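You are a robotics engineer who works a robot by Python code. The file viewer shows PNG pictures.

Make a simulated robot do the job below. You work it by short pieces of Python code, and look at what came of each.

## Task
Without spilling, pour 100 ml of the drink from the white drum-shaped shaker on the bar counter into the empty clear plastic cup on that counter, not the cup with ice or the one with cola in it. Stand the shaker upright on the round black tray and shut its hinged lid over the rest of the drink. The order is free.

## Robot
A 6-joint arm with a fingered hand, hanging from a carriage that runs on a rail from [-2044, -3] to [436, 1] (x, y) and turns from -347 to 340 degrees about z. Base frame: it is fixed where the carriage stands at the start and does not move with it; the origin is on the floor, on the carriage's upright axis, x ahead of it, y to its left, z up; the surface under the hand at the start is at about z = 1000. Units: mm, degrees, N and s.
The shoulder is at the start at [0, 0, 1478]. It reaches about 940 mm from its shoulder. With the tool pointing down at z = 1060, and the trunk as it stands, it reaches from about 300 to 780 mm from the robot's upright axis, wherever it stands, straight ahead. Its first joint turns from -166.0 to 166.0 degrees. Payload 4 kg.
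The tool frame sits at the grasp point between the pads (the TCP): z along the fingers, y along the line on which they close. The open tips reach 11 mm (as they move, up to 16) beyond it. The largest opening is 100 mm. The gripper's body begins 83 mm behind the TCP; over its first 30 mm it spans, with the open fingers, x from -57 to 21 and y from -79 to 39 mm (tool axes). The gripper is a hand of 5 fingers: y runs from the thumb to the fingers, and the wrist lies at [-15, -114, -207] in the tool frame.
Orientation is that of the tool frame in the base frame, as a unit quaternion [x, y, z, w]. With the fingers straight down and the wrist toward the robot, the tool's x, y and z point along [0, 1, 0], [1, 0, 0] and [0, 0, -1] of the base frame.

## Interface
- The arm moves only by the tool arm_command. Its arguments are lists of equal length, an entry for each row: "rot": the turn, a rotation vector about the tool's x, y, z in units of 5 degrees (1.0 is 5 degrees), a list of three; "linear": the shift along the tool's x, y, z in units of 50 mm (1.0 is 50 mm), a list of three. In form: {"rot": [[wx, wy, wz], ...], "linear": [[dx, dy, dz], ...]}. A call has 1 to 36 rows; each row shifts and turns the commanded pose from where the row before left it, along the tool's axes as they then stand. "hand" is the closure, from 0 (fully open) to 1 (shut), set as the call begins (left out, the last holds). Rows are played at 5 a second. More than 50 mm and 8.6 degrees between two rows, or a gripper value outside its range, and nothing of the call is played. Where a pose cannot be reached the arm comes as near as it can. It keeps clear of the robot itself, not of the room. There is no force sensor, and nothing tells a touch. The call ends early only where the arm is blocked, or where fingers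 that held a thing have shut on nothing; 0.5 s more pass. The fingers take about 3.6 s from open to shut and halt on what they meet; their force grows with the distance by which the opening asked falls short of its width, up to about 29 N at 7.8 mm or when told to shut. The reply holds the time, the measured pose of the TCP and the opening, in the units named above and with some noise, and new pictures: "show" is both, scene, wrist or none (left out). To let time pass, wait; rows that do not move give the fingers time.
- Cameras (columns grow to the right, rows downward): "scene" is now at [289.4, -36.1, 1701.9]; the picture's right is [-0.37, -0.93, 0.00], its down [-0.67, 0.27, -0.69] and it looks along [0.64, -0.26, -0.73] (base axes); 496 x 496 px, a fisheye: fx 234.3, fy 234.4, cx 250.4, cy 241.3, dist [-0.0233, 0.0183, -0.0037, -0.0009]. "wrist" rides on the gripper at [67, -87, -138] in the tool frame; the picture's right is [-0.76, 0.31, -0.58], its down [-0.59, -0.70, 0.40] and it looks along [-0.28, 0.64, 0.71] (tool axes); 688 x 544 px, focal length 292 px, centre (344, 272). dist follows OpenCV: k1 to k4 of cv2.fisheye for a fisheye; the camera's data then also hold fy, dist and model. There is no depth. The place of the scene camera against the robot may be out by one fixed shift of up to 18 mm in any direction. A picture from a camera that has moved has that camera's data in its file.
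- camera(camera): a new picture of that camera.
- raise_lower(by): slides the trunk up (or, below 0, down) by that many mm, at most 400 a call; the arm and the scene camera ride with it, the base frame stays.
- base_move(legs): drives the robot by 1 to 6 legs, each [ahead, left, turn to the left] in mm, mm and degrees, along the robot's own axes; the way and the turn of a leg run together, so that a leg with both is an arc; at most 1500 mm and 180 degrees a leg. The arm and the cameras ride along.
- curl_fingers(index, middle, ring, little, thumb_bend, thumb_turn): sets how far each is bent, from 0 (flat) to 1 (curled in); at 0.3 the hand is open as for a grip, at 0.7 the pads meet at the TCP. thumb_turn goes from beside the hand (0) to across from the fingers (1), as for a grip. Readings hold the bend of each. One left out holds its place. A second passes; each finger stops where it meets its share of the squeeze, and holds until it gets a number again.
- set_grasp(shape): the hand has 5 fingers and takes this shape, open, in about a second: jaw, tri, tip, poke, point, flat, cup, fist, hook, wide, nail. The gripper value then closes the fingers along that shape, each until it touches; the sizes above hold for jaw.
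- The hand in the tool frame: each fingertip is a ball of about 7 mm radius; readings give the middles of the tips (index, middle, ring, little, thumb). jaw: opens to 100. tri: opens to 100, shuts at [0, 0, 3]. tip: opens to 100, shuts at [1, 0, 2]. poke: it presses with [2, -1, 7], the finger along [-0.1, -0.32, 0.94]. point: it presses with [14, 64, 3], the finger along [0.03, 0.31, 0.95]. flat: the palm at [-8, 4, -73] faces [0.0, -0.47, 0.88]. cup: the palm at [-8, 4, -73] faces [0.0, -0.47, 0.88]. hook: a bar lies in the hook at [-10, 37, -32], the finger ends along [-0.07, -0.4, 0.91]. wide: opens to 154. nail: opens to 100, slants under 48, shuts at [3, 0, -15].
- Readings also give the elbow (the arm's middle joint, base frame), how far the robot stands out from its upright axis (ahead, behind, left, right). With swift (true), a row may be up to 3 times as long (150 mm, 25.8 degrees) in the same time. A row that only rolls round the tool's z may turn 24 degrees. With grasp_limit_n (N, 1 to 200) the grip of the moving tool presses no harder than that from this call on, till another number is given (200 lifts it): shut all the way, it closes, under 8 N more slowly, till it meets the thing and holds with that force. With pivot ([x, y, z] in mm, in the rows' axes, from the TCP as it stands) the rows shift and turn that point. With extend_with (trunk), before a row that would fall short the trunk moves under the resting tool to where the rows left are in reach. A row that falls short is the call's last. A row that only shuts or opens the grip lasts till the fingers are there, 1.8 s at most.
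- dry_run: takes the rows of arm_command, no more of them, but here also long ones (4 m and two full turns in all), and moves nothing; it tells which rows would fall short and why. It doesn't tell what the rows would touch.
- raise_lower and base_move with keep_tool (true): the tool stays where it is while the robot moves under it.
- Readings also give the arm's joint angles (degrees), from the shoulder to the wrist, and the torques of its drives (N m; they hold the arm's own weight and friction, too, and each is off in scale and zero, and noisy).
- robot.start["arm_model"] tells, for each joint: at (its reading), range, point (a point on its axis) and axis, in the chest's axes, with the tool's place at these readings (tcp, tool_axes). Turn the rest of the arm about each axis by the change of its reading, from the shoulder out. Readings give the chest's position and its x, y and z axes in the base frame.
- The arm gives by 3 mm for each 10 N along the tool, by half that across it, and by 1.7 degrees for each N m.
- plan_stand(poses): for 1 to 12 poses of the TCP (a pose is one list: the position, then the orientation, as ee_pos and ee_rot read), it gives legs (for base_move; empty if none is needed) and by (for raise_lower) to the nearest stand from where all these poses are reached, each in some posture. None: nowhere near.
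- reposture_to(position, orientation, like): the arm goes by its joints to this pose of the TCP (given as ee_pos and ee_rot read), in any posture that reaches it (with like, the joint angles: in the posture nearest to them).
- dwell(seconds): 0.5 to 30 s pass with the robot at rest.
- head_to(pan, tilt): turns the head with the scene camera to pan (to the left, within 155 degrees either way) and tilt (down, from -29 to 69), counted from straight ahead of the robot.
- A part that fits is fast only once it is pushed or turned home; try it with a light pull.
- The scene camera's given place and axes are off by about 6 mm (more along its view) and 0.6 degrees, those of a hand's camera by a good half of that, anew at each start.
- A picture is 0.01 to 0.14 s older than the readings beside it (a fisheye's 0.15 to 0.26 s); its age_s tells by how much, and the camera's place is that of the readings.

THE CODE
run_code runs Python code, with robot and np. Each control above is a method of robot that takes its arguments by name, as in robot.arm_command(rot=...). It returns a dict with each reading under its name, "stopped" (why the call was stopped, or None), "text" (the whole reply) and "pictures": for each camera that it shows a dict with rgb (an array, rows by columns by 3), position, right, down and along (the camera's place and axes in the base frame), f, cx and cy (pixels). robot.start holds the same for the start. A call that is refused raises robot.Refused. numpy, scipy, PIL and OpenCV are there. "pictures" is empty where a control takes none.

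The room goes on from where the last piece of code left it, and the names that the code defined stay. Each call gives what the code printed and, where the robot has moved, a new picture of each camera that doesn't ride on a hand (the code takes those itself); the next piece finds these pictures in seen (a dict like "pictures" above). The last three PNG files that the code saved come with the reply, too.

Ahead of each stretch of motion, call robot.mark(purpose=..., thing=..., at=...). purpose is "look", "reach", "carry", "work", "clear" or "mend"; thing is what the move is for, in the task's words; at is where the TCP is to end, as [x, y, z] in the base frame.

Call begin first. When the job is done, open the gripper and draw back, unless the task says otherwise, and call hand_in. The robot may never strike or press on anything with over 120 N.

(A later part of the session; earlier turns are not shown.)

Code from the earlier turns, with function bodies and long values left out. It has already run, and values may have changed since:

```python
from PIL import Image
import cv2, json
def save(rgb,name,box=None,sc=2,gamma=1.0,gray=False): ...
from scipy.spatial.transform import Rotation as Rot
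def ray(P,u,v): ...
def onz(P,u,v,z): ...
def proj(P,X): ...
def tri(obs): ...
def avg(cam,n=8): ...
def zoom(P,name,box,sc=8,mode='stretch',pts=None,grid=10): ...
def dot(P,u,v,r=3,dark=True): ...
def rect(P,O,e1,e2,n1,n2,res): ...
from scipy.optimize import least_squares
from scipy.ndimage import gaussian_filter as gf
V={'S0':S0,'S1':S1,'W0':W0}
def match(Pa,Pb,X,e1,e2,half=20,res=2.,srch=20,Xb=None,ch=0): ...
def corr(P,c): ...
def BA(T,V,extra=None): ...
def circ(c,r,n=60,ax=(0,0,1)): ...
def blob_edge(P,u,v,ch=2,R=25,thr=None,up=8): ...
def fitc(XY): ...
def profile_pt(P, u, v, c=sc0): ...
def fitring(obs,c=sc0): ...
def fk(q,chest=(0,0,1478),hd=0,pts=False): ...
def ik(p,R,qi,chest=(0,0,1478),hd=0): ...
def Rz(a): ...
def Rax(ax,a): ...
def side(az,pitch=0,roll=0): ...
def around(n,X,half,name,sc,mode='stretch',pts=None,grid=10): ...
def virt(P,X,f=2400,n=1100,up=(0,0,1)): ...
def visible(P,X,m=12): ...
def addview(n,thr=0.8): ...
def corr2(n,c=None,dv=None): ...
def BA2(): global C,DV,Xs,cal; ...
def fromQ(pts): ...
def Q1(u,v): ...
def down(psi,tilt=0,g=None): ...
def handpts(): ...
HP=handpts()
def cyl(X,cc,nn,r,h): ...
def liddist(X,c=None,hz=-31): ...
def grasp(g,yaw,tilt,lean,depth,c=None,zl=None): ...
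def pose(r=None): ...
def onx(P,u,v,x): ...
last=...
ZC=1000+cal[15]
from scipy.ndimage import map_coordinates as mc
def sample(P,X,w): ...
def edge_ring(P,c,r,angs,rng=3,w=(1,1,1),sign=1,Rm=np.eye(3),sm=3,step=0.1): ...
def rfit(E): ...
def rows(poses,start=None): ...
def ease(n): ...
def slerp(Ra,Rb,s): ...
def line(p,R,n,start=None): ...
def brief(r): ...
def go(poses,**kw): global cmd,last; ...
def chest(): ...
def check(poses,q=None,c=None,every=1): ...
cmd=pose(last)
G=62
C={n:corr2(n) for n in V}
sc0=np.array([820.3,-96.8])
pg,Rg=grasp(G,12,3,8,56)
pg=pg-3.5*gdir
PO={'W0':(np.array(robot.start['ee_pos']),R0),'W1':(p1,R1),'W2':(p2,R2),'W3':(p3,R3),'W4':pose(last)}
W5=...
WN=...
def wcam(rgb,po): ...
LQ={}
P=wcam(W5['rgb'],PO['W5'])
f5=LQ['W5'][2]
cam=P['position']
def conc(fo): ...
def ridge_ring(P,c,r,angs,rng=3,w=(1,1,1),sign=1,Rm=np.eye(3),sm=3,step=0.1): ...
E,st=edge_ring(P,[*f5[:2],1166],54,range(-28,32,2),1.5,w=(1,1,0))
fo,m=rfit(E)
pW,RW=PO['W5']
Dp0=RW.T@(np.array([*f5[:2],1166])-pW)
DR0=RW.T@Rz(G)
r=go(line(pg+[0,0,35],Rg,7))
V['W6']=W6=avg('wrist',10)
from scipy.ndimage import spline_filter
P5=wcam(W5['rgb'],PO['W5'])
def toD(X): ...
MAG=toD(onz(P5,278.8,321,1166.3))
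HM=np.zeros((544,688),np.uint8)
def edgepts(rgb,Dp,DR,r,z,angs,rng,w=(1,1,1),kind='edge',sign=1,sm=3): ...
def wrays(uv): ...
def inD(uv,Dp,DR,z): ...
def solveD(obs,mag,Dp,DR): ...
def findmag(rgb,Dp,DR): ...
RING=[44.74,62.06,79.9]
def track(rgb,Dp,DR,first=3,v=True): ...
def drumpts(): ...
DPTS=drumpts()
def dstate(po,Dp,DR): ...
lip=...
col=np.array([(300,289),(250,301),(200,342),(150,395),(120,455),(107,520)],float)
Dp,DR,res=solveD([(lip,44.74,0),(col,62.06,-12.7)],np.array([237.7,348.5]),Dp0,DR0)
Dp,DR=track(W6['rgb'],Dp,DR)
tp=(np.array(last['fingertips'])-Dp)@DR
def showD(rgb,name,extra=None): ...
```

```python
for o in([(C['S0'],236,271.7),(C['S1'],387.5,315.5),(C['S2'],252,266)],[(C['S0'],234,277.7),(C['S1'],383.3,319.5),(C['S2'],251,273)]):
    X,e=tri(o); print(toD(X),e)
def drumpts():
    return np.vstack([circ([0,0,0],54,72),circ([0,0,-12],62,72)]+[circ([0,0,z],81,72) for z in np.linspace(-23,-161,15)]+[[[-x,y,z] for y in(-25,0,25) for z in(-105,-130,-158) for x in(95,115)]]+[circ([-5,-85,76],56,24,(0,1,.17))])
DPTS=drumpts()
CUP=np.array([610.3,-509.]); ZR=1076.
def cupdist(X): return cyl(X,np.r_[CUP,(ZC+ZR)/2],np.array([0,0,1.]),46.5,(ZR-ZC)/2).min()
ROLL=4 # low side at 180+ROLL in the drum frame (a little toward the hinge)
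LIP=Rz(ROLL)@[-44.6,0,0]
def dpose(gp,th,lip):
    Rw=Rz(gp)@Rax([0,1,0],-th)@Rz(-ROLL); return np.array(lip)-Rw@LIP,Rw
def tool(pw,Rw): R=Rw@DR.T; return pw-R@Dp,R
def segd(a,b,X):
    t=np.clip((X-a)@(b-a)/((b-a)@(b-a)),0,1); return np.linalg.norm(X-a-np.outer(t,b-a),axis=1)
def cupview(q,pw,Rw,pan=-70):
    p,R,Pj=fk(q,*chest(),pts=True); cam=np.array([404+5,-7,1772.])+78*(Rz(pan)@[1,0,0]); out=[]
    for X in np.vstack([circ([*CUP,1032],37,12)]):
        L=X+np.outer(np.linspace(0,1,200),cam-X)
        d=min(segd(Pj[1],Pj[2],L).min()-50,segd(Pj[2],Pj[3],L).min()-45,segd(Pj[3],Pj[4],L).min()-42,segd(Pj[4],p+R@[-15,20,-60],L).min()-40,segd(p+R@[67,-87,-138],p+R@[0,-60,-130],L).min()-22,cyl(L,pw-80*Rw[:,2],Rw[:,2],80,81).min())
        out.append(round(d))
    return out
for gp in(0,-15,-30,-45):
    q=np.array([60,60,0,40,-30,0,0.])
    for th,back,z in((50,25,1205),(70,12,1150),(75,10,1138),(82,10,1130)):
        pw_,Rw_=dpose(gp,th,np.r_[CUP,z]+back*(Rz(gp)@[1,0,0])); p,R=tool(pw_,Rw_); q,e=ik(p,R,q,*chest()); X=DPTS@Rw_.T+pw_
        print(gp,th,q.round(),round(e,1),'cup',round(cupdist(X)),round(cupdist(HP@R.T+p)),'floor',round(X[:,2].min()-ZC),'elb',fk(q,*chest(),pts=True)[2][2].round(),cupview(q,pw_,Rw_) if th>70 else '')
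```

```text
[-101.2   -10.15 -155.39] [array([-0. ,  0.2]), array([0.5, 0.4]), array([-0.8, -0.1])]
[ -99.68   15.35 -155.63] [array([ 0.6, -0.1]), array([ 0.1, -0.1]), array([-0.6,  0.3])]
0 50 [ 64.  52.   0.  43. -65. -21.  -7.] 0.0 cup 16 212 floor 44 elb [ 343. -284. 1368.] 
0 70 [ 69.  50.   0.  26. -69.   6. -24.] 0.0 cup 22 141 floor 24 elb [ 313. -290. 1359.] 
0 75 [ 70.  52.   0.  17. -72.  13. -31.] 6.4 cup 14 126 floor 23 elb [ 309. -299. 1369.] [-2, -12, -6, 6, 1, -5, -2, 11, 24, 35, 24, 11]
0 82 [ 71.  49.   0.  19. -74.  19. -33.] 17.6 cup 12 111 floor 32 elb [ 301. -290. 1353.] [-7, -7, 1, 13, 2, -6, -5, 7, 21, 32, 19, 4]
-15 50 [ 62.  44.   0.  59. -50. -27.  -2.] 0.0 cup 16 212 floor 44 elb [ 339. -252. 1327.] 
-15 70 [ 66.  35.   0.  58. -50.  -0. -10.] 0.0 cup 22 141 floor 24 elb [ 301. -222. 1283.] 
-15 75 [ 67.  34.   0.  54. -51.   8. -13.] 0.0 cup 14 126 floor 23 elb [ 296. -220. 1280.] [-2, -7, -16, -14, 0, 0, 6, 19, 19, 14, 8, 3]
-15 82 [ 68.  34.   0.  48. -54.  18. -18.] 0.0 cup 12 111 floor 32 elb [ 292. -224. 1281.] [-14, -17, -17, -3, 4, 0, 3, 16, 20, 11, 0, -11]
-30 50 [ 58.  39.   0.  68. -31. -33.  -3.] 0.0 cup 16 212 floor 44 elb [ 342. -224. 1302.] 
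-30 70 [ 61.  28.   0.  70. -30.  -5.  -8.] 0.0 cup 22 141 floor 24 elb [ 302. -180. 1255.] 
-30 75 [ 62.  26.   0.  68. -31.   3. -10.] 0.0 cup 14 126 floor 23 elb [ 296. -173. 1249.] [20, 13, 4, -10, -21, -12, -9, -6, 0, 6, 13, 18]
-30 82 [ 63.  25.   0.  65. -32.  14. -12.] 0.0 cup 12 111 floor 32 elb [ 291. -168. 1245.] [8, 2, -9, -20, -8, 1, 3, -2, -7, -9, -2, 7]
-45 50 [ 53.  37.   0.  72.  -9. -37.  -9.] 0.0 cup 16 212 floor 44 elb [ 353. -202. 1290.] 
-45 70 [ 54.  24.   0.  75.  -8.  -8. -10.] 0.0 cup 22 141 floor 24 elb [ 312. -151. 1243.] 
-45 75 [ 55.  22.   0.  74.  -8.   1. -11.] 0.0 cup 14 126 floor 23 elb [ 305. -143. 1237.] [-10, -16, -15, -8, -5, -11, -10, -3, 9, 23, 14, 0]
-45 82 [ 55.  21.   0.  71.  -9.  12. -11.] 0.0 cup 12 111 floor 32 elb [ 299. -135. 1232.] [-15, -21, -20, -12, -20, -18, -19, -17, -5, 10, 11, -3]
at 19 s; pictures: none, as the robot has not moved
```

```python
def drumpts():
    return np.vstack([circ([0,0,0],54,72),circ([0,0,-12],62,72)]+[circ([0,0,z],81,72) for z in np.linspace(-23,-161,15)]+[[[-x,y,z] for y in(-25,0,25) for z in(-125,-140,-160) for x in(95,113)]]+[circ([-5,-85,76],56,24,(0,1,.17))])
DPTS=drumpts()
for gp in(-5,-10,-15,-20):
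    q=np.array([60,60,0,40,-30,0,0.])
    for th,back,z in((75,10,1138),(83,10,1130)):
        pw_,Rw_=dpose(gp,th,np.r_[CUP,z]+back*(Rz(gp)@[1,0,0])); p,R=tool(pw_,Rw_); q,e=ik(p,R,q,*chest())
        R_=Rw_@DR0.T; q2,e2=ik(pw_-R_@Dp0,R_,q,*chest())
        print(gp,th,q.round(),round(e,1),q2.round(),round(e2,1),cupview(q,pw_,Rw_,-25))
GPR=-15; gd=Rz(GPR)@[1,0,0]
pw=cmd[0]+cmd[1]@Dp; Rw=cmd[1]@DR; lip0=pw+Rw@LIP
lip1=np.r_[CUP,1215]+25*gd
def sm(x): x=np.clip(x,0,1); return x*x*(3-2*x)
g0=66;th0=11.8; dR=Rot.from_matrix(dpose(g0,th0,lip0)[1].T@Rw).as_rotvec(); print(np.degrees(dR))
N=34; path=[];info=[]
for i in range(1,N+1):
    t=i/N; s=sm((t-.08)/.92)
    lip=lip0+(lip1-lip0)*s; lip[2]=lip0[2]+(1250-lip0[2])*sm(t/.35)+(1215-1250)*sm((t-.6)/.4)
    gp=g0+(GPR-g0)*sm(t/.9)**.85; th=th0+(50-th0)*sm(t/.8)
    Rw_=dpose(gp,th,lip)[1]@Rot.from_rotvec(dR*(1-sm(t*2))).as_matrix(); pw_=lip-Rw_@LIP
    path.append(tool(pw_,Rw_)); X=DPTS@Rw_.T+pw_; info.append((round(cupdist(X)),round(X[:,2].min()-ZC)))
print(info); print(check(path,every=3)); print(robot.dry_run(**rows(path))['text'])
```

```text
-5 75 [ 70.  44.   0.  34. -65.  12. -23.] 0.0 [ 69.  47.   0.  20. -69.  26. -32.] 18.8 [4, -5, -1, 12, -1, -5, 2, 16, 29, 40, 30, 18]
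-5 83 [ 71.  48.   0.  19. -71.  23. -33.] 7.2 [ 70.  44.   0.  23. -71.  33. -33.] 33.6 [-1, -1, 8, 16, 1, -5, -2, 11, 25, 37, 25, 11]
-10 75 [ 69.  38.   0.  46. -58.   9. -16.] 0.0 [ 68.  46.   0.  20. -65.  29. -32.] 8.3 [-2, -13, -9, 5, 0, -3, 4, 18, 32, 33, 23, 11]
-10 83 [ 70.  41.   0.  34. -63.  22. -25.] 0.0 [ 69.  43.   0.  23. -67.  36. -33.] 23.3 [-8, -8, 2, 15, 1, -4, 0, 14, 28, 32, 19, 4]
-15 75 [ 67.  34.   0.  54. -51.   8. -13.] 0.0 [ 67.  41.   0.  30. -57.  29. -27.] 0.0 [-4, -16, -17, -3, 2, -1, 7, 21, 31, 25, 17, 7]
-15 83 [ 69.  34.   0.  47. -54.  19. -18.] 0.0 [ 68.  42.   0.  23. -63.  39. -33.] 13.2 [-17, -16, -5, 9, 2, -2, 3, 17, 31, 23, 10, -4]
-20 75 [ 66.  31.   0.  60. -45.   6. -11.] 0.0 [ 66.  35.   0.  44. -47.  26. -19.] 0.0 [-2, -9, -19, -10, 3, 1, 10, 24, 23, 19, 12, 5]
-20 83 [ 67.  30.   0.  55. -47.  18. -15.] 0.0 [ 67.  42.   0.  23. -58.  42. -33.] 3.5 [-16, -20, -12, 2, 3, 0, 7, 20, 23, 14, 2, -10]
[-0.14  0.11 -1.21]
[(321, 5), (322, 9), (323, 14), (323, 21), (321, 29), (317, 37), (312, 46), (306, 53), (298, 60), (289, 66), (279, 70), (268, 71), (255, 72), (241, 73), (226, 74), (211, 75), (195, 76), (178, 78), (162, 80), (145, 81), (129, 83), (113, 83), (98, 83), (84, 81), (72, 79), (61, 76), (51, 72), (43, 69), (38, 65), (34, 62), (33, 59), (32, 56), (32, 55), (32, 54)]
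0 [ 843.  -43. 1150.] [ 19.  62.   0.  24. -76. -56. -21.] 0.0 elbow [ 528. -116. 1423.]
3 [ 852.  -49. 1171.] [ 20.  61.   0.  29. -78. -55. -13.] 0.0 elbow [ 525. -120. 1418.]
6 [ 859.  -73. 1205.] [ 23.  59.   0.  39. -83. -52.  -0.] 0.0 elbow [ 514. -136. 1409.]
9 [ 861. -118. 1237.] [ 28.  57.   0.  49. -84. -49.  10.] 2.3 elbow [ 495. -158. 1394.]
12 [ 855. -179. 1255.] [ 34.  52.   0.  60. -82. -46.  16.] 0.0 elbow [ 464. -179. 1368.]
15 [ 842. -250. 1267.] [ 41.  48.   0.  68. -76. -43.  17.] 0.0 elbow [ 429. -197. 1344.]
18 [ 822. -324. 1279.] [ 47.  44.   0.  73. -69. -40.  16.] 0.0 elbow [ 398. -209. 1326.]
21 [ 797. -394. 1286.] [ 52.  42.   0.  74. -62. -37.  13.] 0.0 elbow [ 372. -218. 1315.]
24 [ 774. -455. 1284.] [ 56.  41.   0.  73. -56. -34.   9.] 0.0 elbow [ 355. -226. 1311.]
27 [ 755. -502. 1274.] [ 59.  42.   0.  68. -51. -32.   4.] 0.0 elbow [ 346. -236. 1315.]
30 [ 743. -531. 1264.] [ 61.  44.   0.  63. -50. -30.   1.] 0.0 elbow [ 341. -248. 1324.]
33 [ 738. -541. 1260.] [ 62.  45.   0.  60. -50. -28.  -0.] 0.0 elbow [ 340. -254. 1329.]
(np.float64(2.2848017909998695), array([ 61.73,  44.69,   0.  ,  59.88, -50.36, -28.37,  -0.34]))
every row is in reach
fingertips at the last pose, as now bent (base frame): [[763.0, -539.0, 1267.0], [758.0, -555.0, 1269.0], [749.0, -569.0, 1273.0], [742.0, -582.0, 1286.0], [722.0, -540.0, 1242.0]]
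at 19 s; pictures: scene
```

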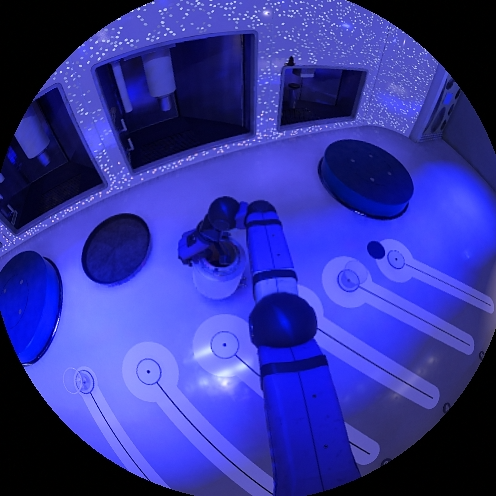

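```python
robot.mark(purpose='carry',thing='white drum-shaped shaker',at=[738,-541,1260])
lipA=lip0+[-3,-12,42]
RwA=dpose(56,20,lipA)[1]; tp=tool(lipA-RwA@LIP,RwA); path=line(*tp,8); print(check(path,every=0))
r=go(path); print(r['fingertips'])
V['W7']=W7=avg('wrist',8);PO['W7']=pose(last)
Dprev=(Dp,DR); Dp,DR=track(W7['rgb'],Dp,DR); pw,Rw=dstate(PO['W7'],Dp,DR)
def tipsD():
    tp=(np.array(last['fingertips'])-Dp)@DR; print('tips r,az,z',np.c_[np.hypot(tp[:,0],tp[:,1]),np.degrees(np.arctan2(tp[:,1],tp[:,0])),tp[:,2]].round(1).tolist())
tipsD(); showD(W7['rgb'],'a.png')
```

```text
(np.float64(0.35539975551328584), array([ 23.3 ,  60.74,   0.  ,  34.77, -84.  , -49.46,  -4.7 ]))
{'stopped': None, 'time_s': 21.0, 'ee_pos': [855.4, -60.3, 1205.9], 'opening': 25.6, 'bend': [0.55, 0.56, 0.61, 0.59, 0.59, 1.0], 'joint angles': [23.5, 60.7, 0.0, 34.6, -84.0, -49.2, -4.8], 'joint torques': [-0.12, 31.29, -0.11, 9.72, 0.37, 1.95, -0.1], 'elbow': [519.9, -140.4, 1419.2], 'chest position': [203.9, -0.1, 1566.5]}
err [-0.82 -0.34 -0.35] [ 0.21  0.08 -0.14]
["joints allow a turn about the tool's z of: [60.0, 0.0]"]
[[5.8, 26.6, 3.8], [-11.0, 23.8, 3.9], [-28.0, 18.9, 0.0], [-43.0, 22.4, -10.7], [0.9, -21.3, 2.9]]
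track n 135 inl 0.5 med 0.286 Dp [  1.82 -72.02 -38.27] rot vs start [  5.75 -14.73  -0.11]
mouth [ 816.75 -124.25 1238.64] tilt 23.95 toward az -112.1; low side in drum 194.5 lowest 1045.5
tips r,az,z [[78.2, 8.6, -73.5], [79.0, -3.6, -69.9], [82.4, -14.9, -61.9], [95.4, -19.8, -50.8], [34.7, -2.3, -55.4]]
at 21 s; pictures: scene, a.png
```

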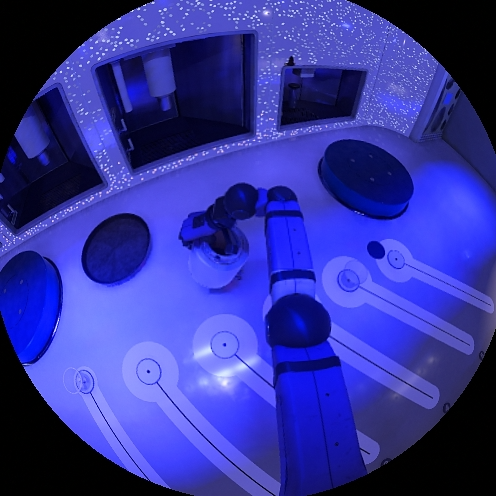

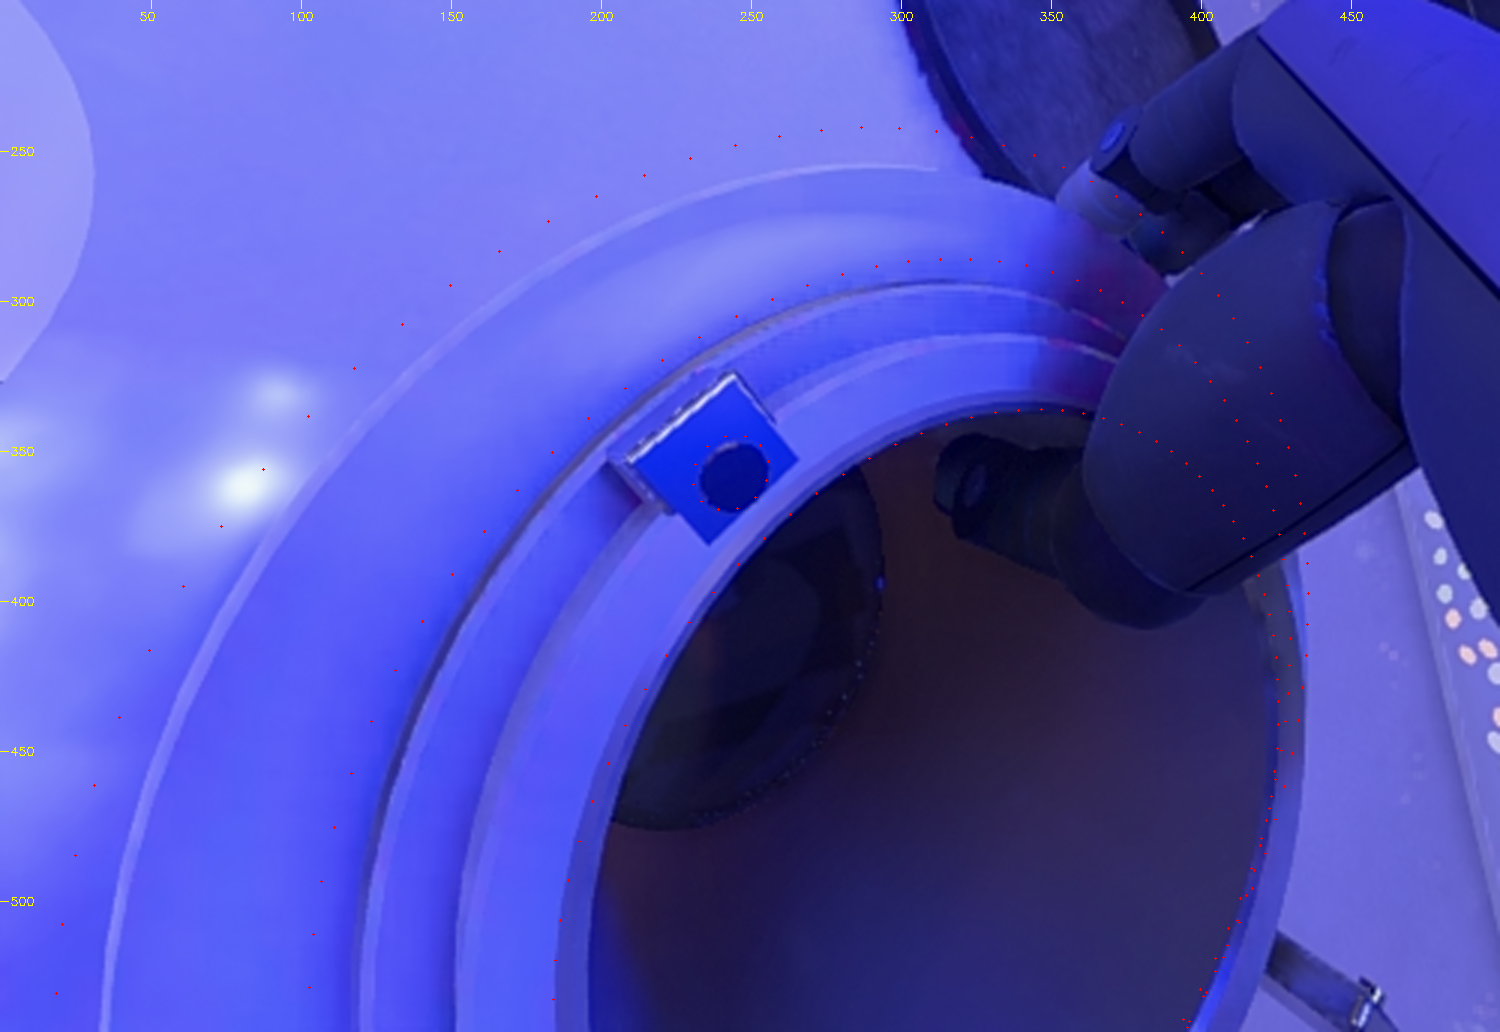

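```python
def findmag(rgb,Dp,DR,rx=2,ry=1,st=.25):
    g=np.log(np.array(rgb,float)+20)
    t=np.linspace(0,2*np.pi,24,endpoint=False);u=np.c_[np.cos(t),np.sin(t),0*t]
    cs=np.array([MAG+[dx,dy,0] for dx in np.arange(-rx,rx+.01,st) for dy in np.arange(-ry,ry+.01,st)])
    a=proj(WN,Dp+(cs[:,None]+2.9*u).reshape(-1,3)@DR.T);b=proj(WN,Dp+(cs[:,None]+4.1*u).reshape(-1,3)@DR.T)
    d=np.stack([(mc(g[...,k],b.T[::-1],order=1)-mc(g[...,k],a.T[::-1],order=1)).reshape(len(cs),-1) for k in range(3)],-1)
    s=np.sqrt(np.linalg.norm(d,axis=2)).mean(1)
    return proj(WN,Dp+DR@cs[s.argmax()])[0]
def track(rgb,Dp,DR,first=6,v=True):
    for it,rng in enumerate((first,3,1.5,1.0,0.8)):
        obs=[(edgepts(rgb,Dp,DR,RING[0],0,range(10,180,2),rng),RING[0],0),(edgepts(rgb,Dp,DR,RING[0],0,range(220,350,2),rng if it>1 else 5,w=(.3,.3,1)),RING[0],0)]
        if it>0:
            obs+=[(edgepts(rgb,Dp,DR,RING[1],-12.7,range(50,160,3),rng,kind='ridge',sign=-1),RING[1],-12.7),(edgepts(rgb,Dp,DR,RING[2],-23.7,range(64,140,4),rng+.5,kind='ridge',sm=5),RING[2],-23.7)]
        Dp,DR,res=solveD(obs,findmag(rgb,Dp,DR,*((7,7,.4) if it==0 else (2,1.5,.25))),Dp,DR)
    if v: print('track n',len(res),'inl',np.mean(np.abs(res)<.25).round(2),'med',np.median(np.abs(res)).round(3),'Dp',Dp,'rot vs start',np.degrees(Rot.from_matrix(DR0.T@DR).as_rotvec()))
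    return Dp,DR
track(W5['rgb'],Dp0,DR0); D6=track(W6['rgb'],*Dprev)
Dp,DR=track(W7['rgb'],*Dprev); pw,Rw=dstate(PO['W7'],Dp,DR);tipsD(); showD(W7['rgb'],'a.png')
```

```text
track n 141 inl 0.9 med 0.009 Dp [ -1.57 -61.23 -50.36] rot vs start [ 0.22 -0.18 -0.12]
track n 144 inl 0.83 med 0.102 Dp [  3.11 -70.4  -35.46] rot vs start [  1.01 -11.59  -1.35]
track n 135 inl 0.86 med 0.083 Dp [ -0.7  -70.21 -35.59] rot vs start [  1.76 -11.01   0.91]
mouth [ 820.2  -123.72 1236.49] tilt 19.56 toward az -120.6; low side in drum 185.3 lowest 1047.3
tips r,az,z [[82.4, 11.9, -64.6], [81.6, 0.1, -62.0], [83.2, -11.5, -55.1], [95.1, -17.6, -44.1], [36.8, 6.1, -50.2]]
at 21 s; pictures: a.png
```

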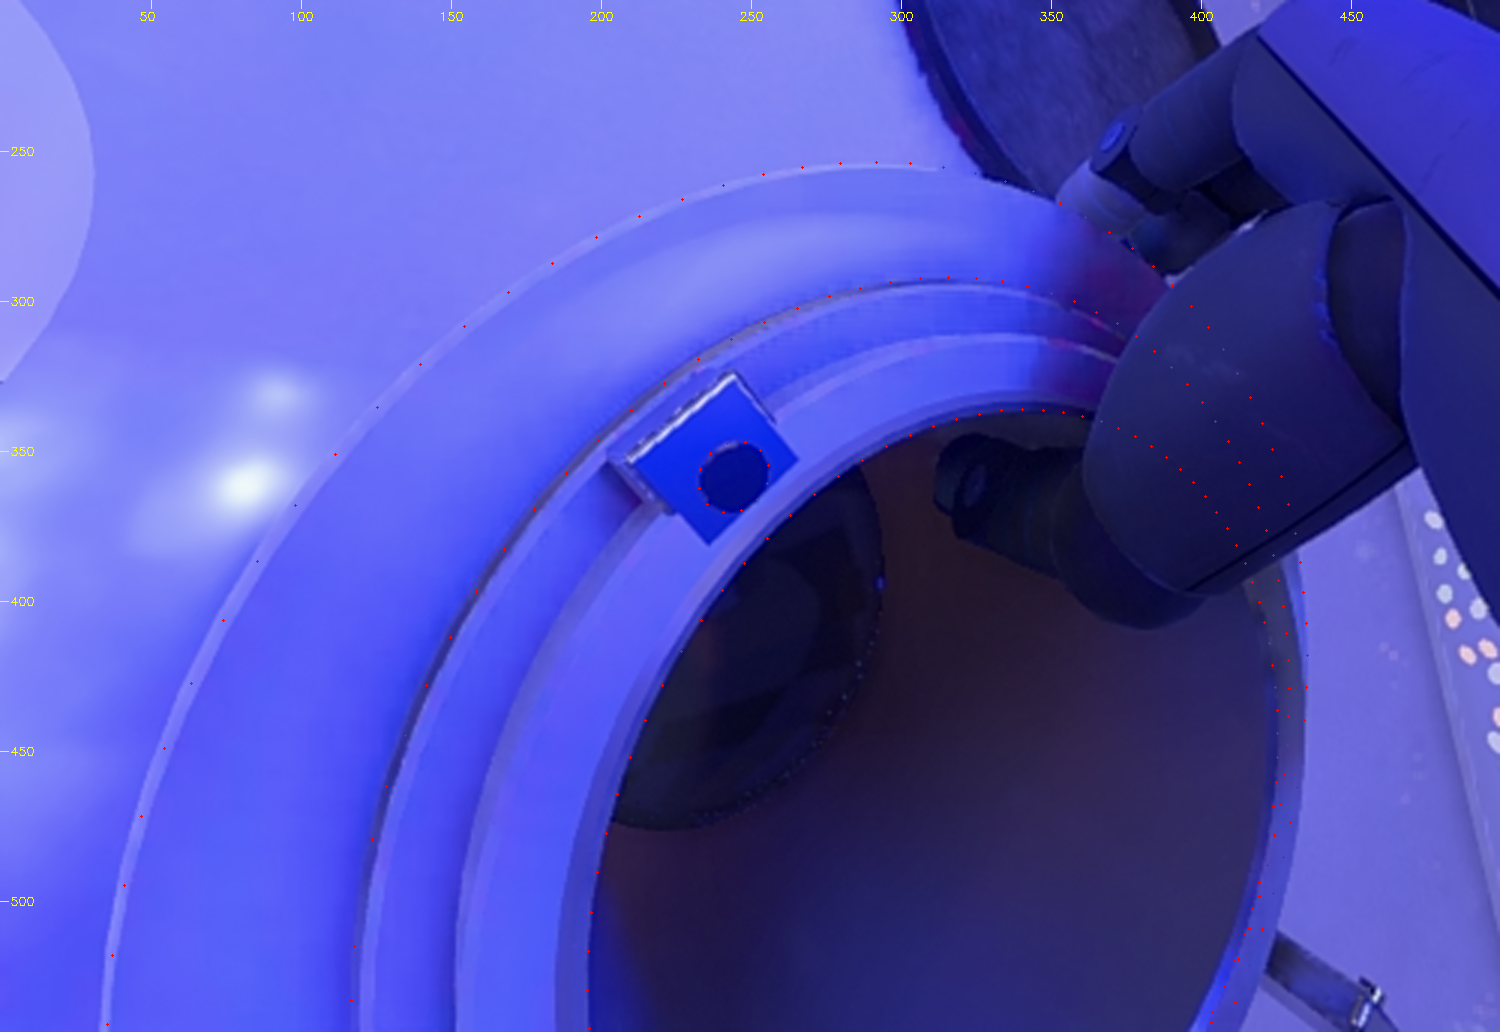

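```python
GPR=-18; gd=Rz(GPR)@[1,0,0]
def cur():
    pw=cmd[0]+cmd[1]@Dp; Rw=cmd[1]@DR; ax=Rw[:,2]; th=np.degrees(np.arccos(ax[2])); g=np.degrees(np.arctan2(-ax[1],-ax[0])); lip=pw+Rw@LIP
    return lip,g,th,Rot.from_matrix(dpose(g,th,lip)[1].T@Rw).as_rotvec()
lip0,g0,th0,dR=cur(); print(lip0,g0,th0,np.degrees(dR))
lip1=np.r_[CUP,1205]+22*gd
N=28; path=[];info=[]
for i in range(1,N+1):
    t=i/N; s=sm(t)
    lip=lip0+(lip1-lip0)*s; lip[2]=lip0[2]+(1235-lip0[2])*sm(t/.4)+(1205-1235)*sm((t-.55)/.45)
    gp=g0+(GPR-g0)*sm(t/.9); th=th0+(52-th0)*sm(t/.9)
    Rw_=dpose(gp,th,lip)[1]@Rot.from_rotvec(dR*(1-sm(t*2))).as_matrix(); pw_=lip-Rw_@LIP
    path.append(tool(pw_,Rw_)); X=DPTS@Rw_.T+pw_; info.append((round(cupdist(X)),round(X[:,2].min()-ZC)))
w,_=check(path,every=0); print(np.min(info,0),w); d=robot.dry_run(**rows(path))['text']; print(d)
if w<2 and np.min(info)>20 and d.startswith('every'):
    robot.mark(purpose='carry',thing='white drum-shaped shaker',at=path[-1][0].round().tolist())
    r=go(path)
    V['W8']=W8=avg('wrist',12);PO['W8']=pose(last); V['S6']=S6=avg('scene',10)
    Dp,DR=track(W8['rgb'],Dp,DR); pw,Rw=dstate(PO['W8'],Dp,DR);tipsD(); showD(W8['rgb'],'a.png')
    around('S6',[660,-510,1120],60,'b.png',9,'gamma',pts=np.vstack([circ([*CUP,ZR],45.5,30),pw+Rw@LIP]))
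    zoom(dict(rgb=W8['rgb']*[4,6,3]),'c.png',(180,320,440,544),5,None,grid=20)
```

```text
[ 798.99 -159.11 1222.19] 59.070226784549746 19.426456806261445 [ 0.   -0.   -0.78]
[32 44] 3.585277049267989
would fall short: row 5 (row 5: joint 4 at its end (1 is at the shoulder); short by 13.0 mm and 3.0 degrees; another posture of the arm reaches the last pose; with extend_with the robot looks for a place from which the rows are in reach)
fingertips at the last pose, as now bent (base frame): [[757.0, -546.0, 1261.0], [750.0, -561.0, 1263.0], [739.0, -575.0, 1267.0], [731.0, -586.0, 1280.0], [716.0, -544.0, 1235.0]]
at 21 s; pictures: scene
```

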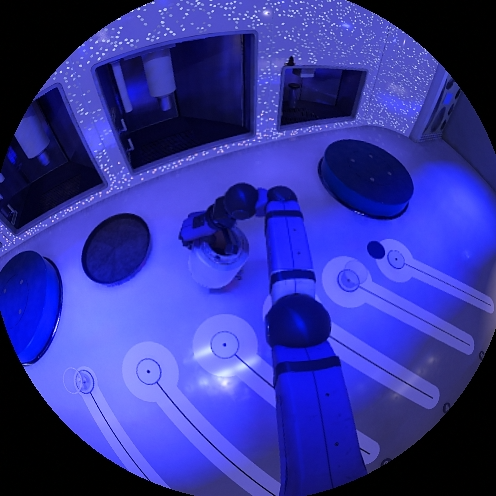

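```python
N=30; path=[];info=[]
for i in range(1,N+1):
    t=i/N; s=sm((t-.08)/.92)
    lip=lip0+(lip1-lip0)*s; lip[2]=lip0[2]+(1232-lip0[2])*sm((t-.1)/.4)+(1205-1232)*sm((t-.55)/.45)
    gp=g0+(GPR-g0)*sm(t/.85); th=th0+(52-th0)*sm(t/.9)
    Rw_=dpose(gp,th,lip)[1]@Rot.from_rotvec(dR*(1-sm(t*2))).as_matrix(); pw_=lip-Rw_@LIP
    path.append(tool(pw_,Rw_)); X=DPTS@Rw_.T+pw_; info.append((round(cupdist(X)),round(X[:,2].min()-ZC)))
w,_=check(path,every=3); print(np.min(info,0),w); d=robot.dry_run(**rows(path))['text']; print(d)
if w<1 and np.min(info)>20 and d.startswith('every'):
    robot.mark(purpose='carry',thing='white drum-shaped shaker',at=path[-1][0].round().tolist())
    r=go(path)
    V['W8']=W8=avg('wrist',12);PO['W8']=pose(last); V['S6']=S6=avg('scene',10)
    Dp,DR=track(W8['rgb'],Dp,DR); pw,Rw=dstate(PO['W8'],Dp,DR);tipsD(); showD(W8['rgb'],'a.png')
    around('S6',[660,-510,1120],60,'b.png',9,'gamma',pts=np.vstack([circ([*CUP,ZR],45.5,30),pw+Rw@LIP]))
    zoom(dict(rgb=W8['rgb']*[4,6,3]),'c.png',(180,320,440,544),5,None,grid=20)
```

```text
0 [ 857.  -60. 1207.] [ 23.  61.   0.  35. -84. -49.  -4.] 0.1 elbow [ 517. -136. 1417.]
3 [ 863.  -68. 1210.] [ 24.  58.   0.  40. -83. -48.  -1.] 0.0 elbow [ 510. -138. 1404.]
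6 [ 867. -102. 1220.] [ 27.  55.   0.  49. -81. -47.   6.] 0.0 elbow [ 491. -150. 1382.]
9 [ 863. -160. 1233.] [ 33.  50.   0.  59. -78. -45.  11.] 0.0 elbow [ 463. -167. 1356.]
12 [ 851. -235. 1246.] [ 39.  45.   0.  68. -72. -44.  14.] 0.0 elbow [ 429. -182. 1331.]
15 [ 829. -318. 1258.] [ 45.  41.   0.  75. -63. -43.  14.] 0.0 elbow [ 396. -191. 1310.]
18 [ 800. -398. 1265.] [ 50.  38.   0.  77. -53. -40.  10.] 0.0 elbow [ 369. -198. 1296.]
21 [ 770. -466. 1265.] [ 54.  37.   0.  76. -45. -36.   6.] 0.0 elbow [ 350. -205. 1291.]
24 [ 747. -514. 1261.] [ 58.  38.   0.  72. -43. -31.   3.] 0.0 elbow [ 339. -217. 1295.]
27 [ 735. -540. 1255.] [ 61.  40.   0.  66. -44. -28.   1.] 0.0 elbow [ 334. -232. 1305.]
29 [ 732. -545. 1253.] [ 61.  40.   0.  65. -44. -27.   0.] 0.0 elbow [ 334. -235. 1308.]
[32 43] 0.08068876696104814
every row is in reach
fingertips at the last pose, as now bent (base frame): [[757.0, -546.0, 1261.0], [750.0, -561.0, 1263.0], [739.0, -575.0, 1267.0], [731.0, -586.0, 1280.0], [716.0, -544.0, 1235.0]]
{'stopped': None, 'time_s': 28.1, 'ee_pos': [731.9, -545.7, 1251.6], 'opening': 25.5, 'bend': [0.56, 0.57, 0.62, 0.59, 0.59, 1.0], 'joint angles': [61.0, 40.5, 0.0, 64.3, -44.2, -27.1, -0.3], 'joint torques': [0.12, 28.89, 0.05, 13.74, 0.8, 3.32, 0.01], 'elbow': [334.0, -237.9, 1311.4], 'chest position': [204.0, 0.3, 1566.5]}
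err [-0.22 -0.55 -1.58] [0.08 0.22 0.13]
["joints allow a turn about the tool's z of: [140.0, -30.0]"]
track n 133 inl 0.81 med 0.086 Dp [ -1.58 -69.24 -37.98] rot vs start [ 2.04 -8.51  0.27]
mouth [ 656.3  -525.18 1241.5 ] tilt 49.31 toward az 162.7; low side in drum 185.1 lowest 1050.2
tips r,az,z [[81.9, 12.4, -63.3], [83.6, 0.9, -60.1], [82.8, -10.2, -53.8], [95.3, -16.8, -42.2], [37.4, 6.8, -50.8]]
at 28 s; pictures: scene, a.png, b.png, c.png
```

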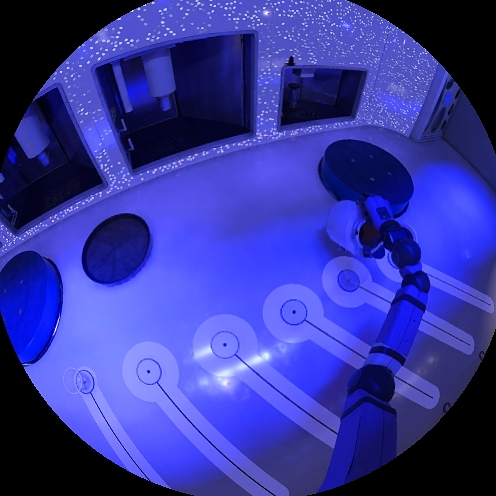

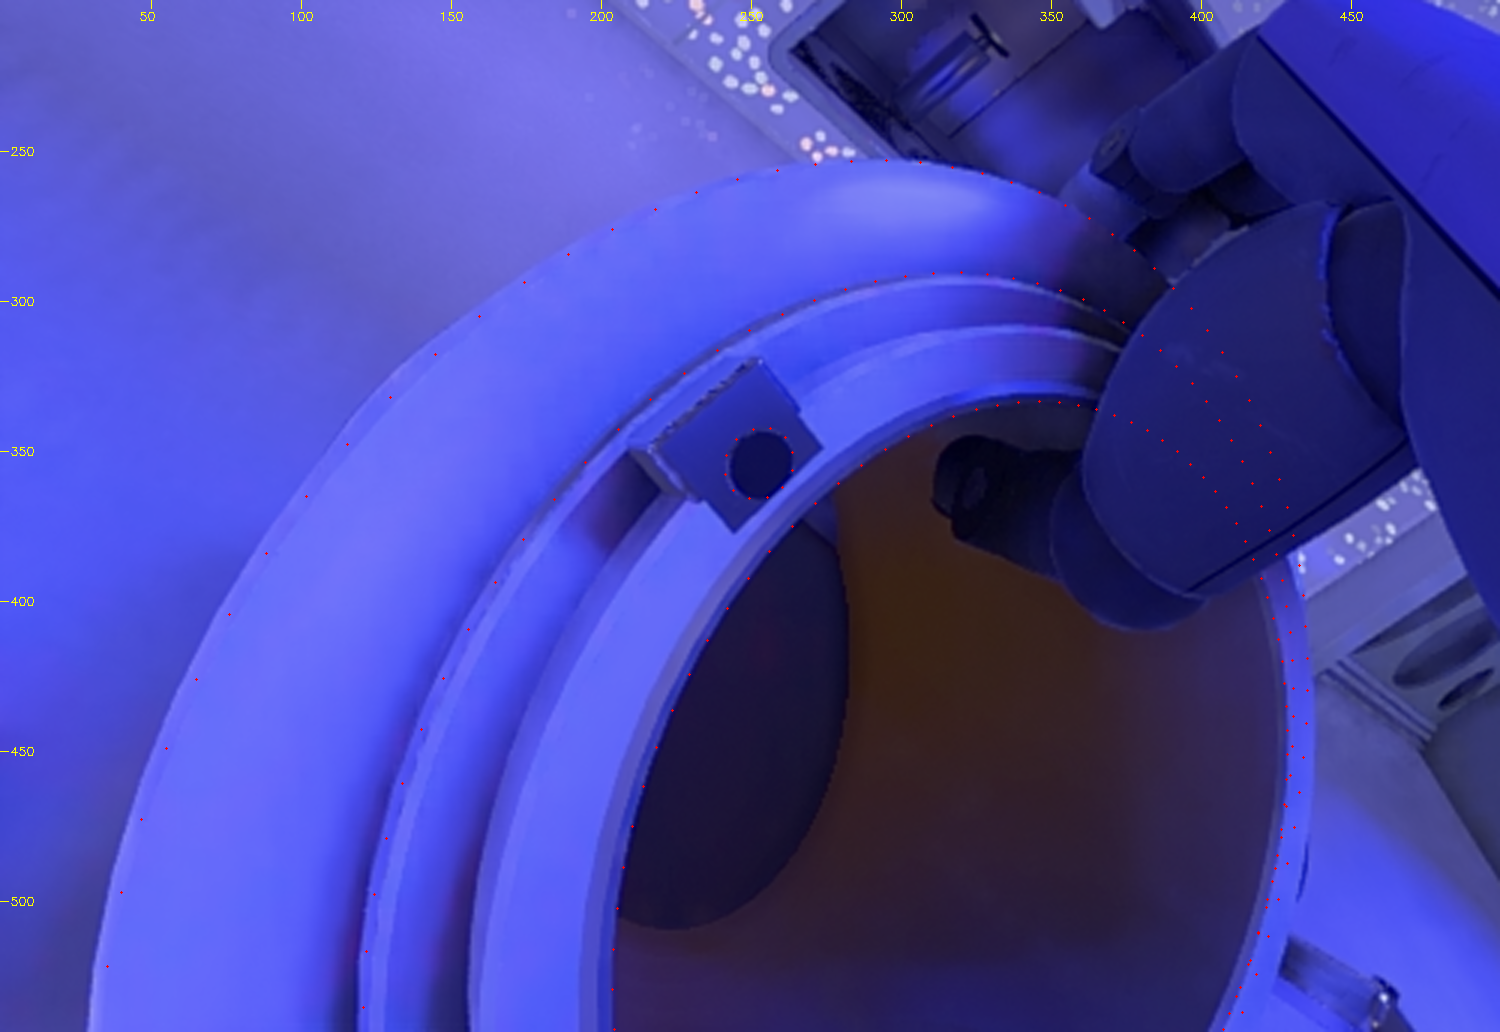

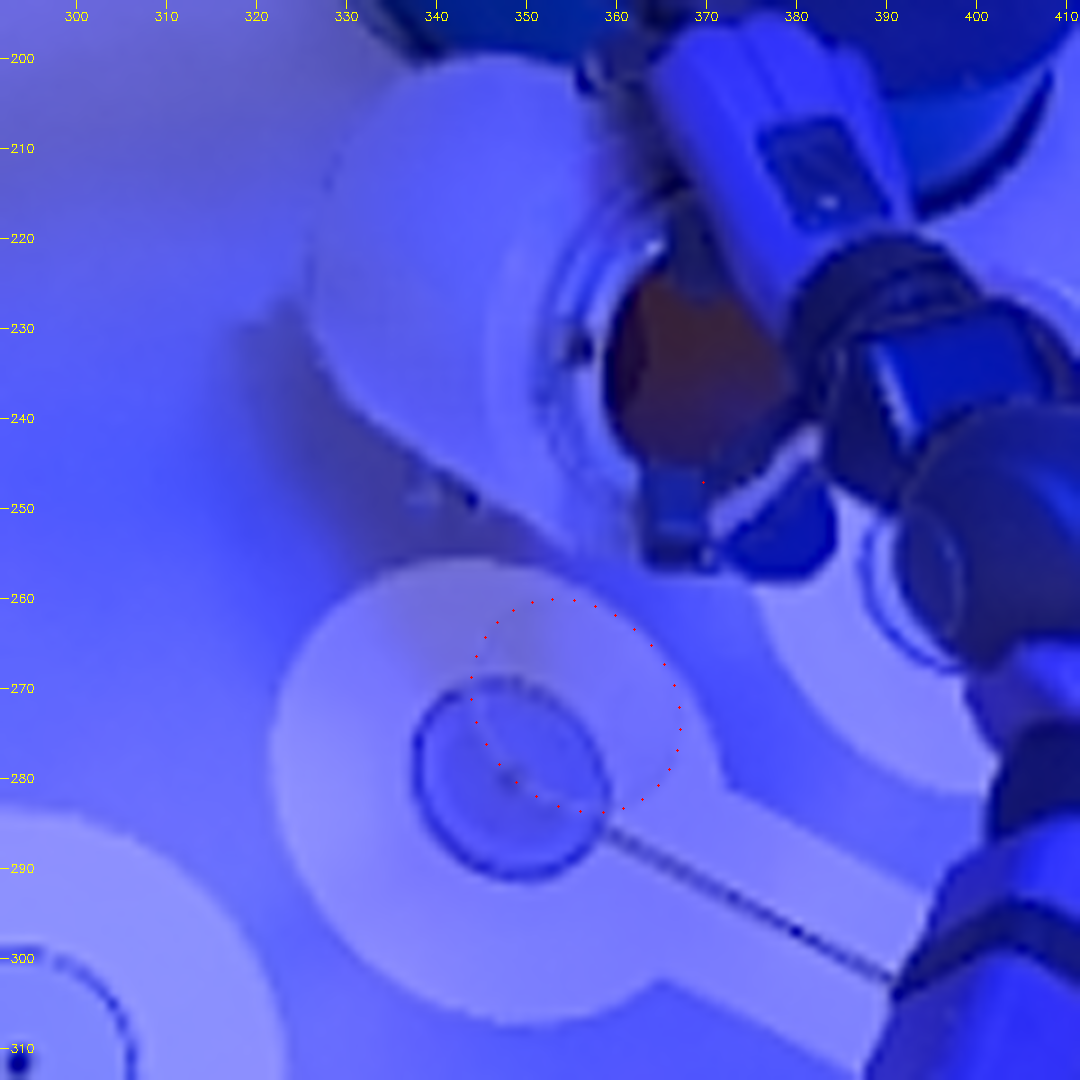

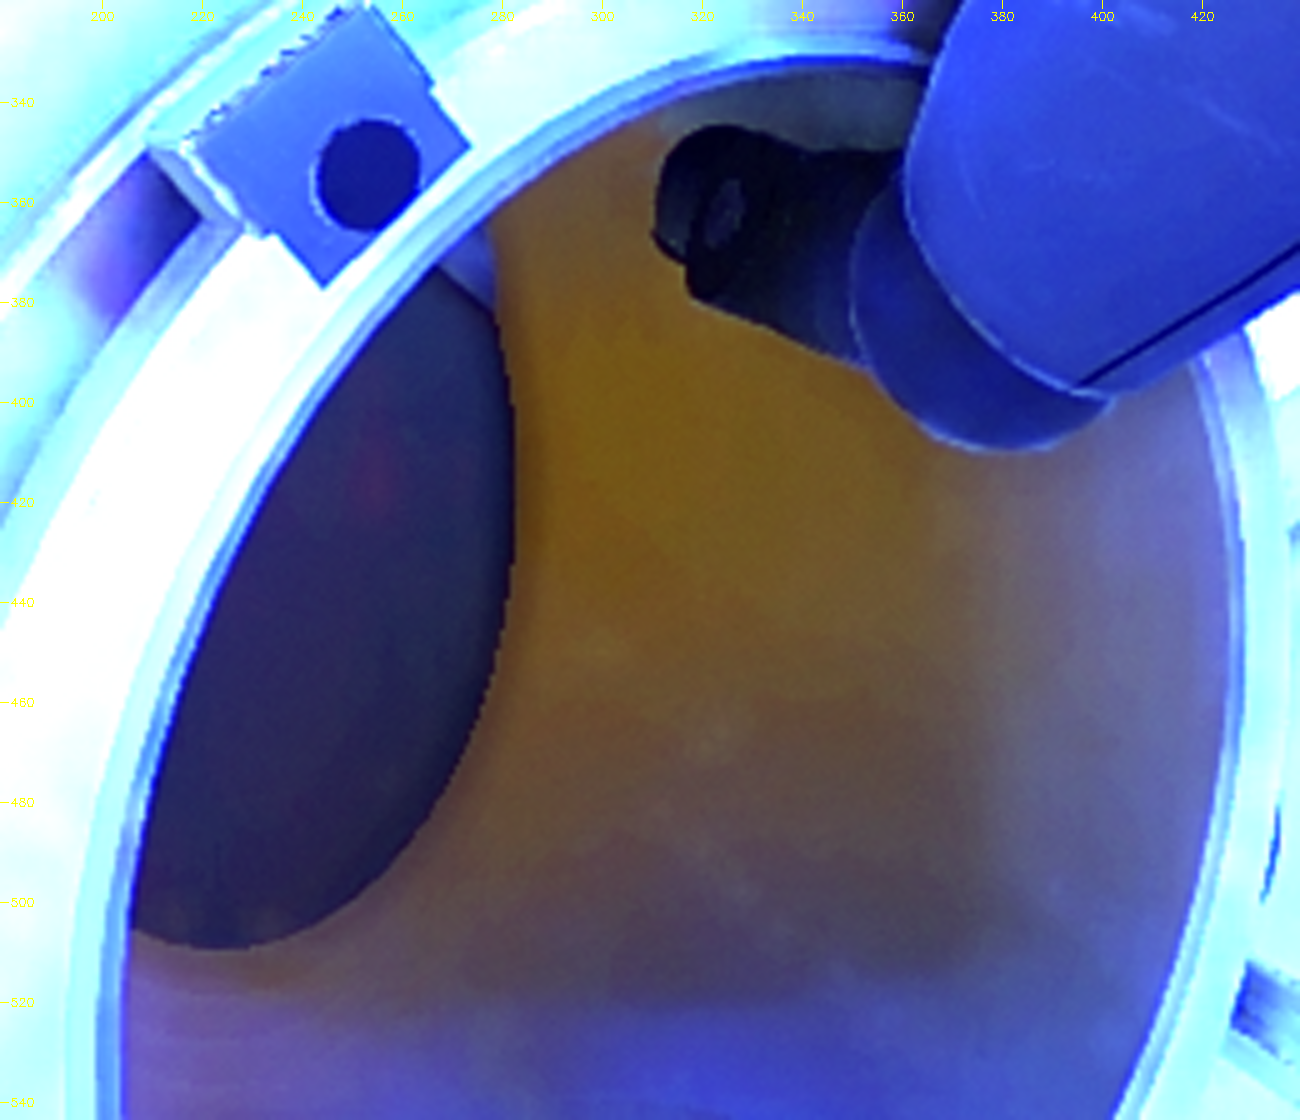

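```python
DS={'W5':(Dp0,DR0),'W6':D6,'W7':track(W7['rgb'],*Dprev,v=False),'W8':(Dp,DR)}
for n in('W2','W3'):
    p,R=PO[n]; DS[n]=(R.T@(np.r_[LQ[n][2][:2],1166]-p),R.T@Rz(G))
def polar(rgb,Dp,DR,prof,angs):
    rr,zz=prof; A=np.radians(angs); X=np.stack([np.outer(rr,np.cos(A)),np.outer(rr,np.sin(A)),np.outer(zz,np.ones_like(A))],-1).reshape(-1,3)
    uv=proj(WN,Dp+X@DR.T).astype(np.float32); return cv2.remap(np.float32(rgb),uv[:,0].reshape(len(rr),-1),uv[:,1].reshape(len(rr),-1),cv2.INTER_CUBIC)
rr=np.r_[np.arange(42,58,.125),np.arange(58,65,.125),np.arange(76,84,.125)]; zz=np.where(rr<58,0,np.where(rr<70,-12.7,-23.7))
ims=[polar(V[n]['rgb'],*DS[n],(rr,zz),np.arange(0,330,.25)) for n in('W2','W3','W5','W7','W8')]
im=np.vstack(ims); Image.fromarray((255*(np.clip(im,0,255)/255)**.75).astype(np.uint8)).save('a.png')
```

```text
at 28 s; pictures: a.png
```

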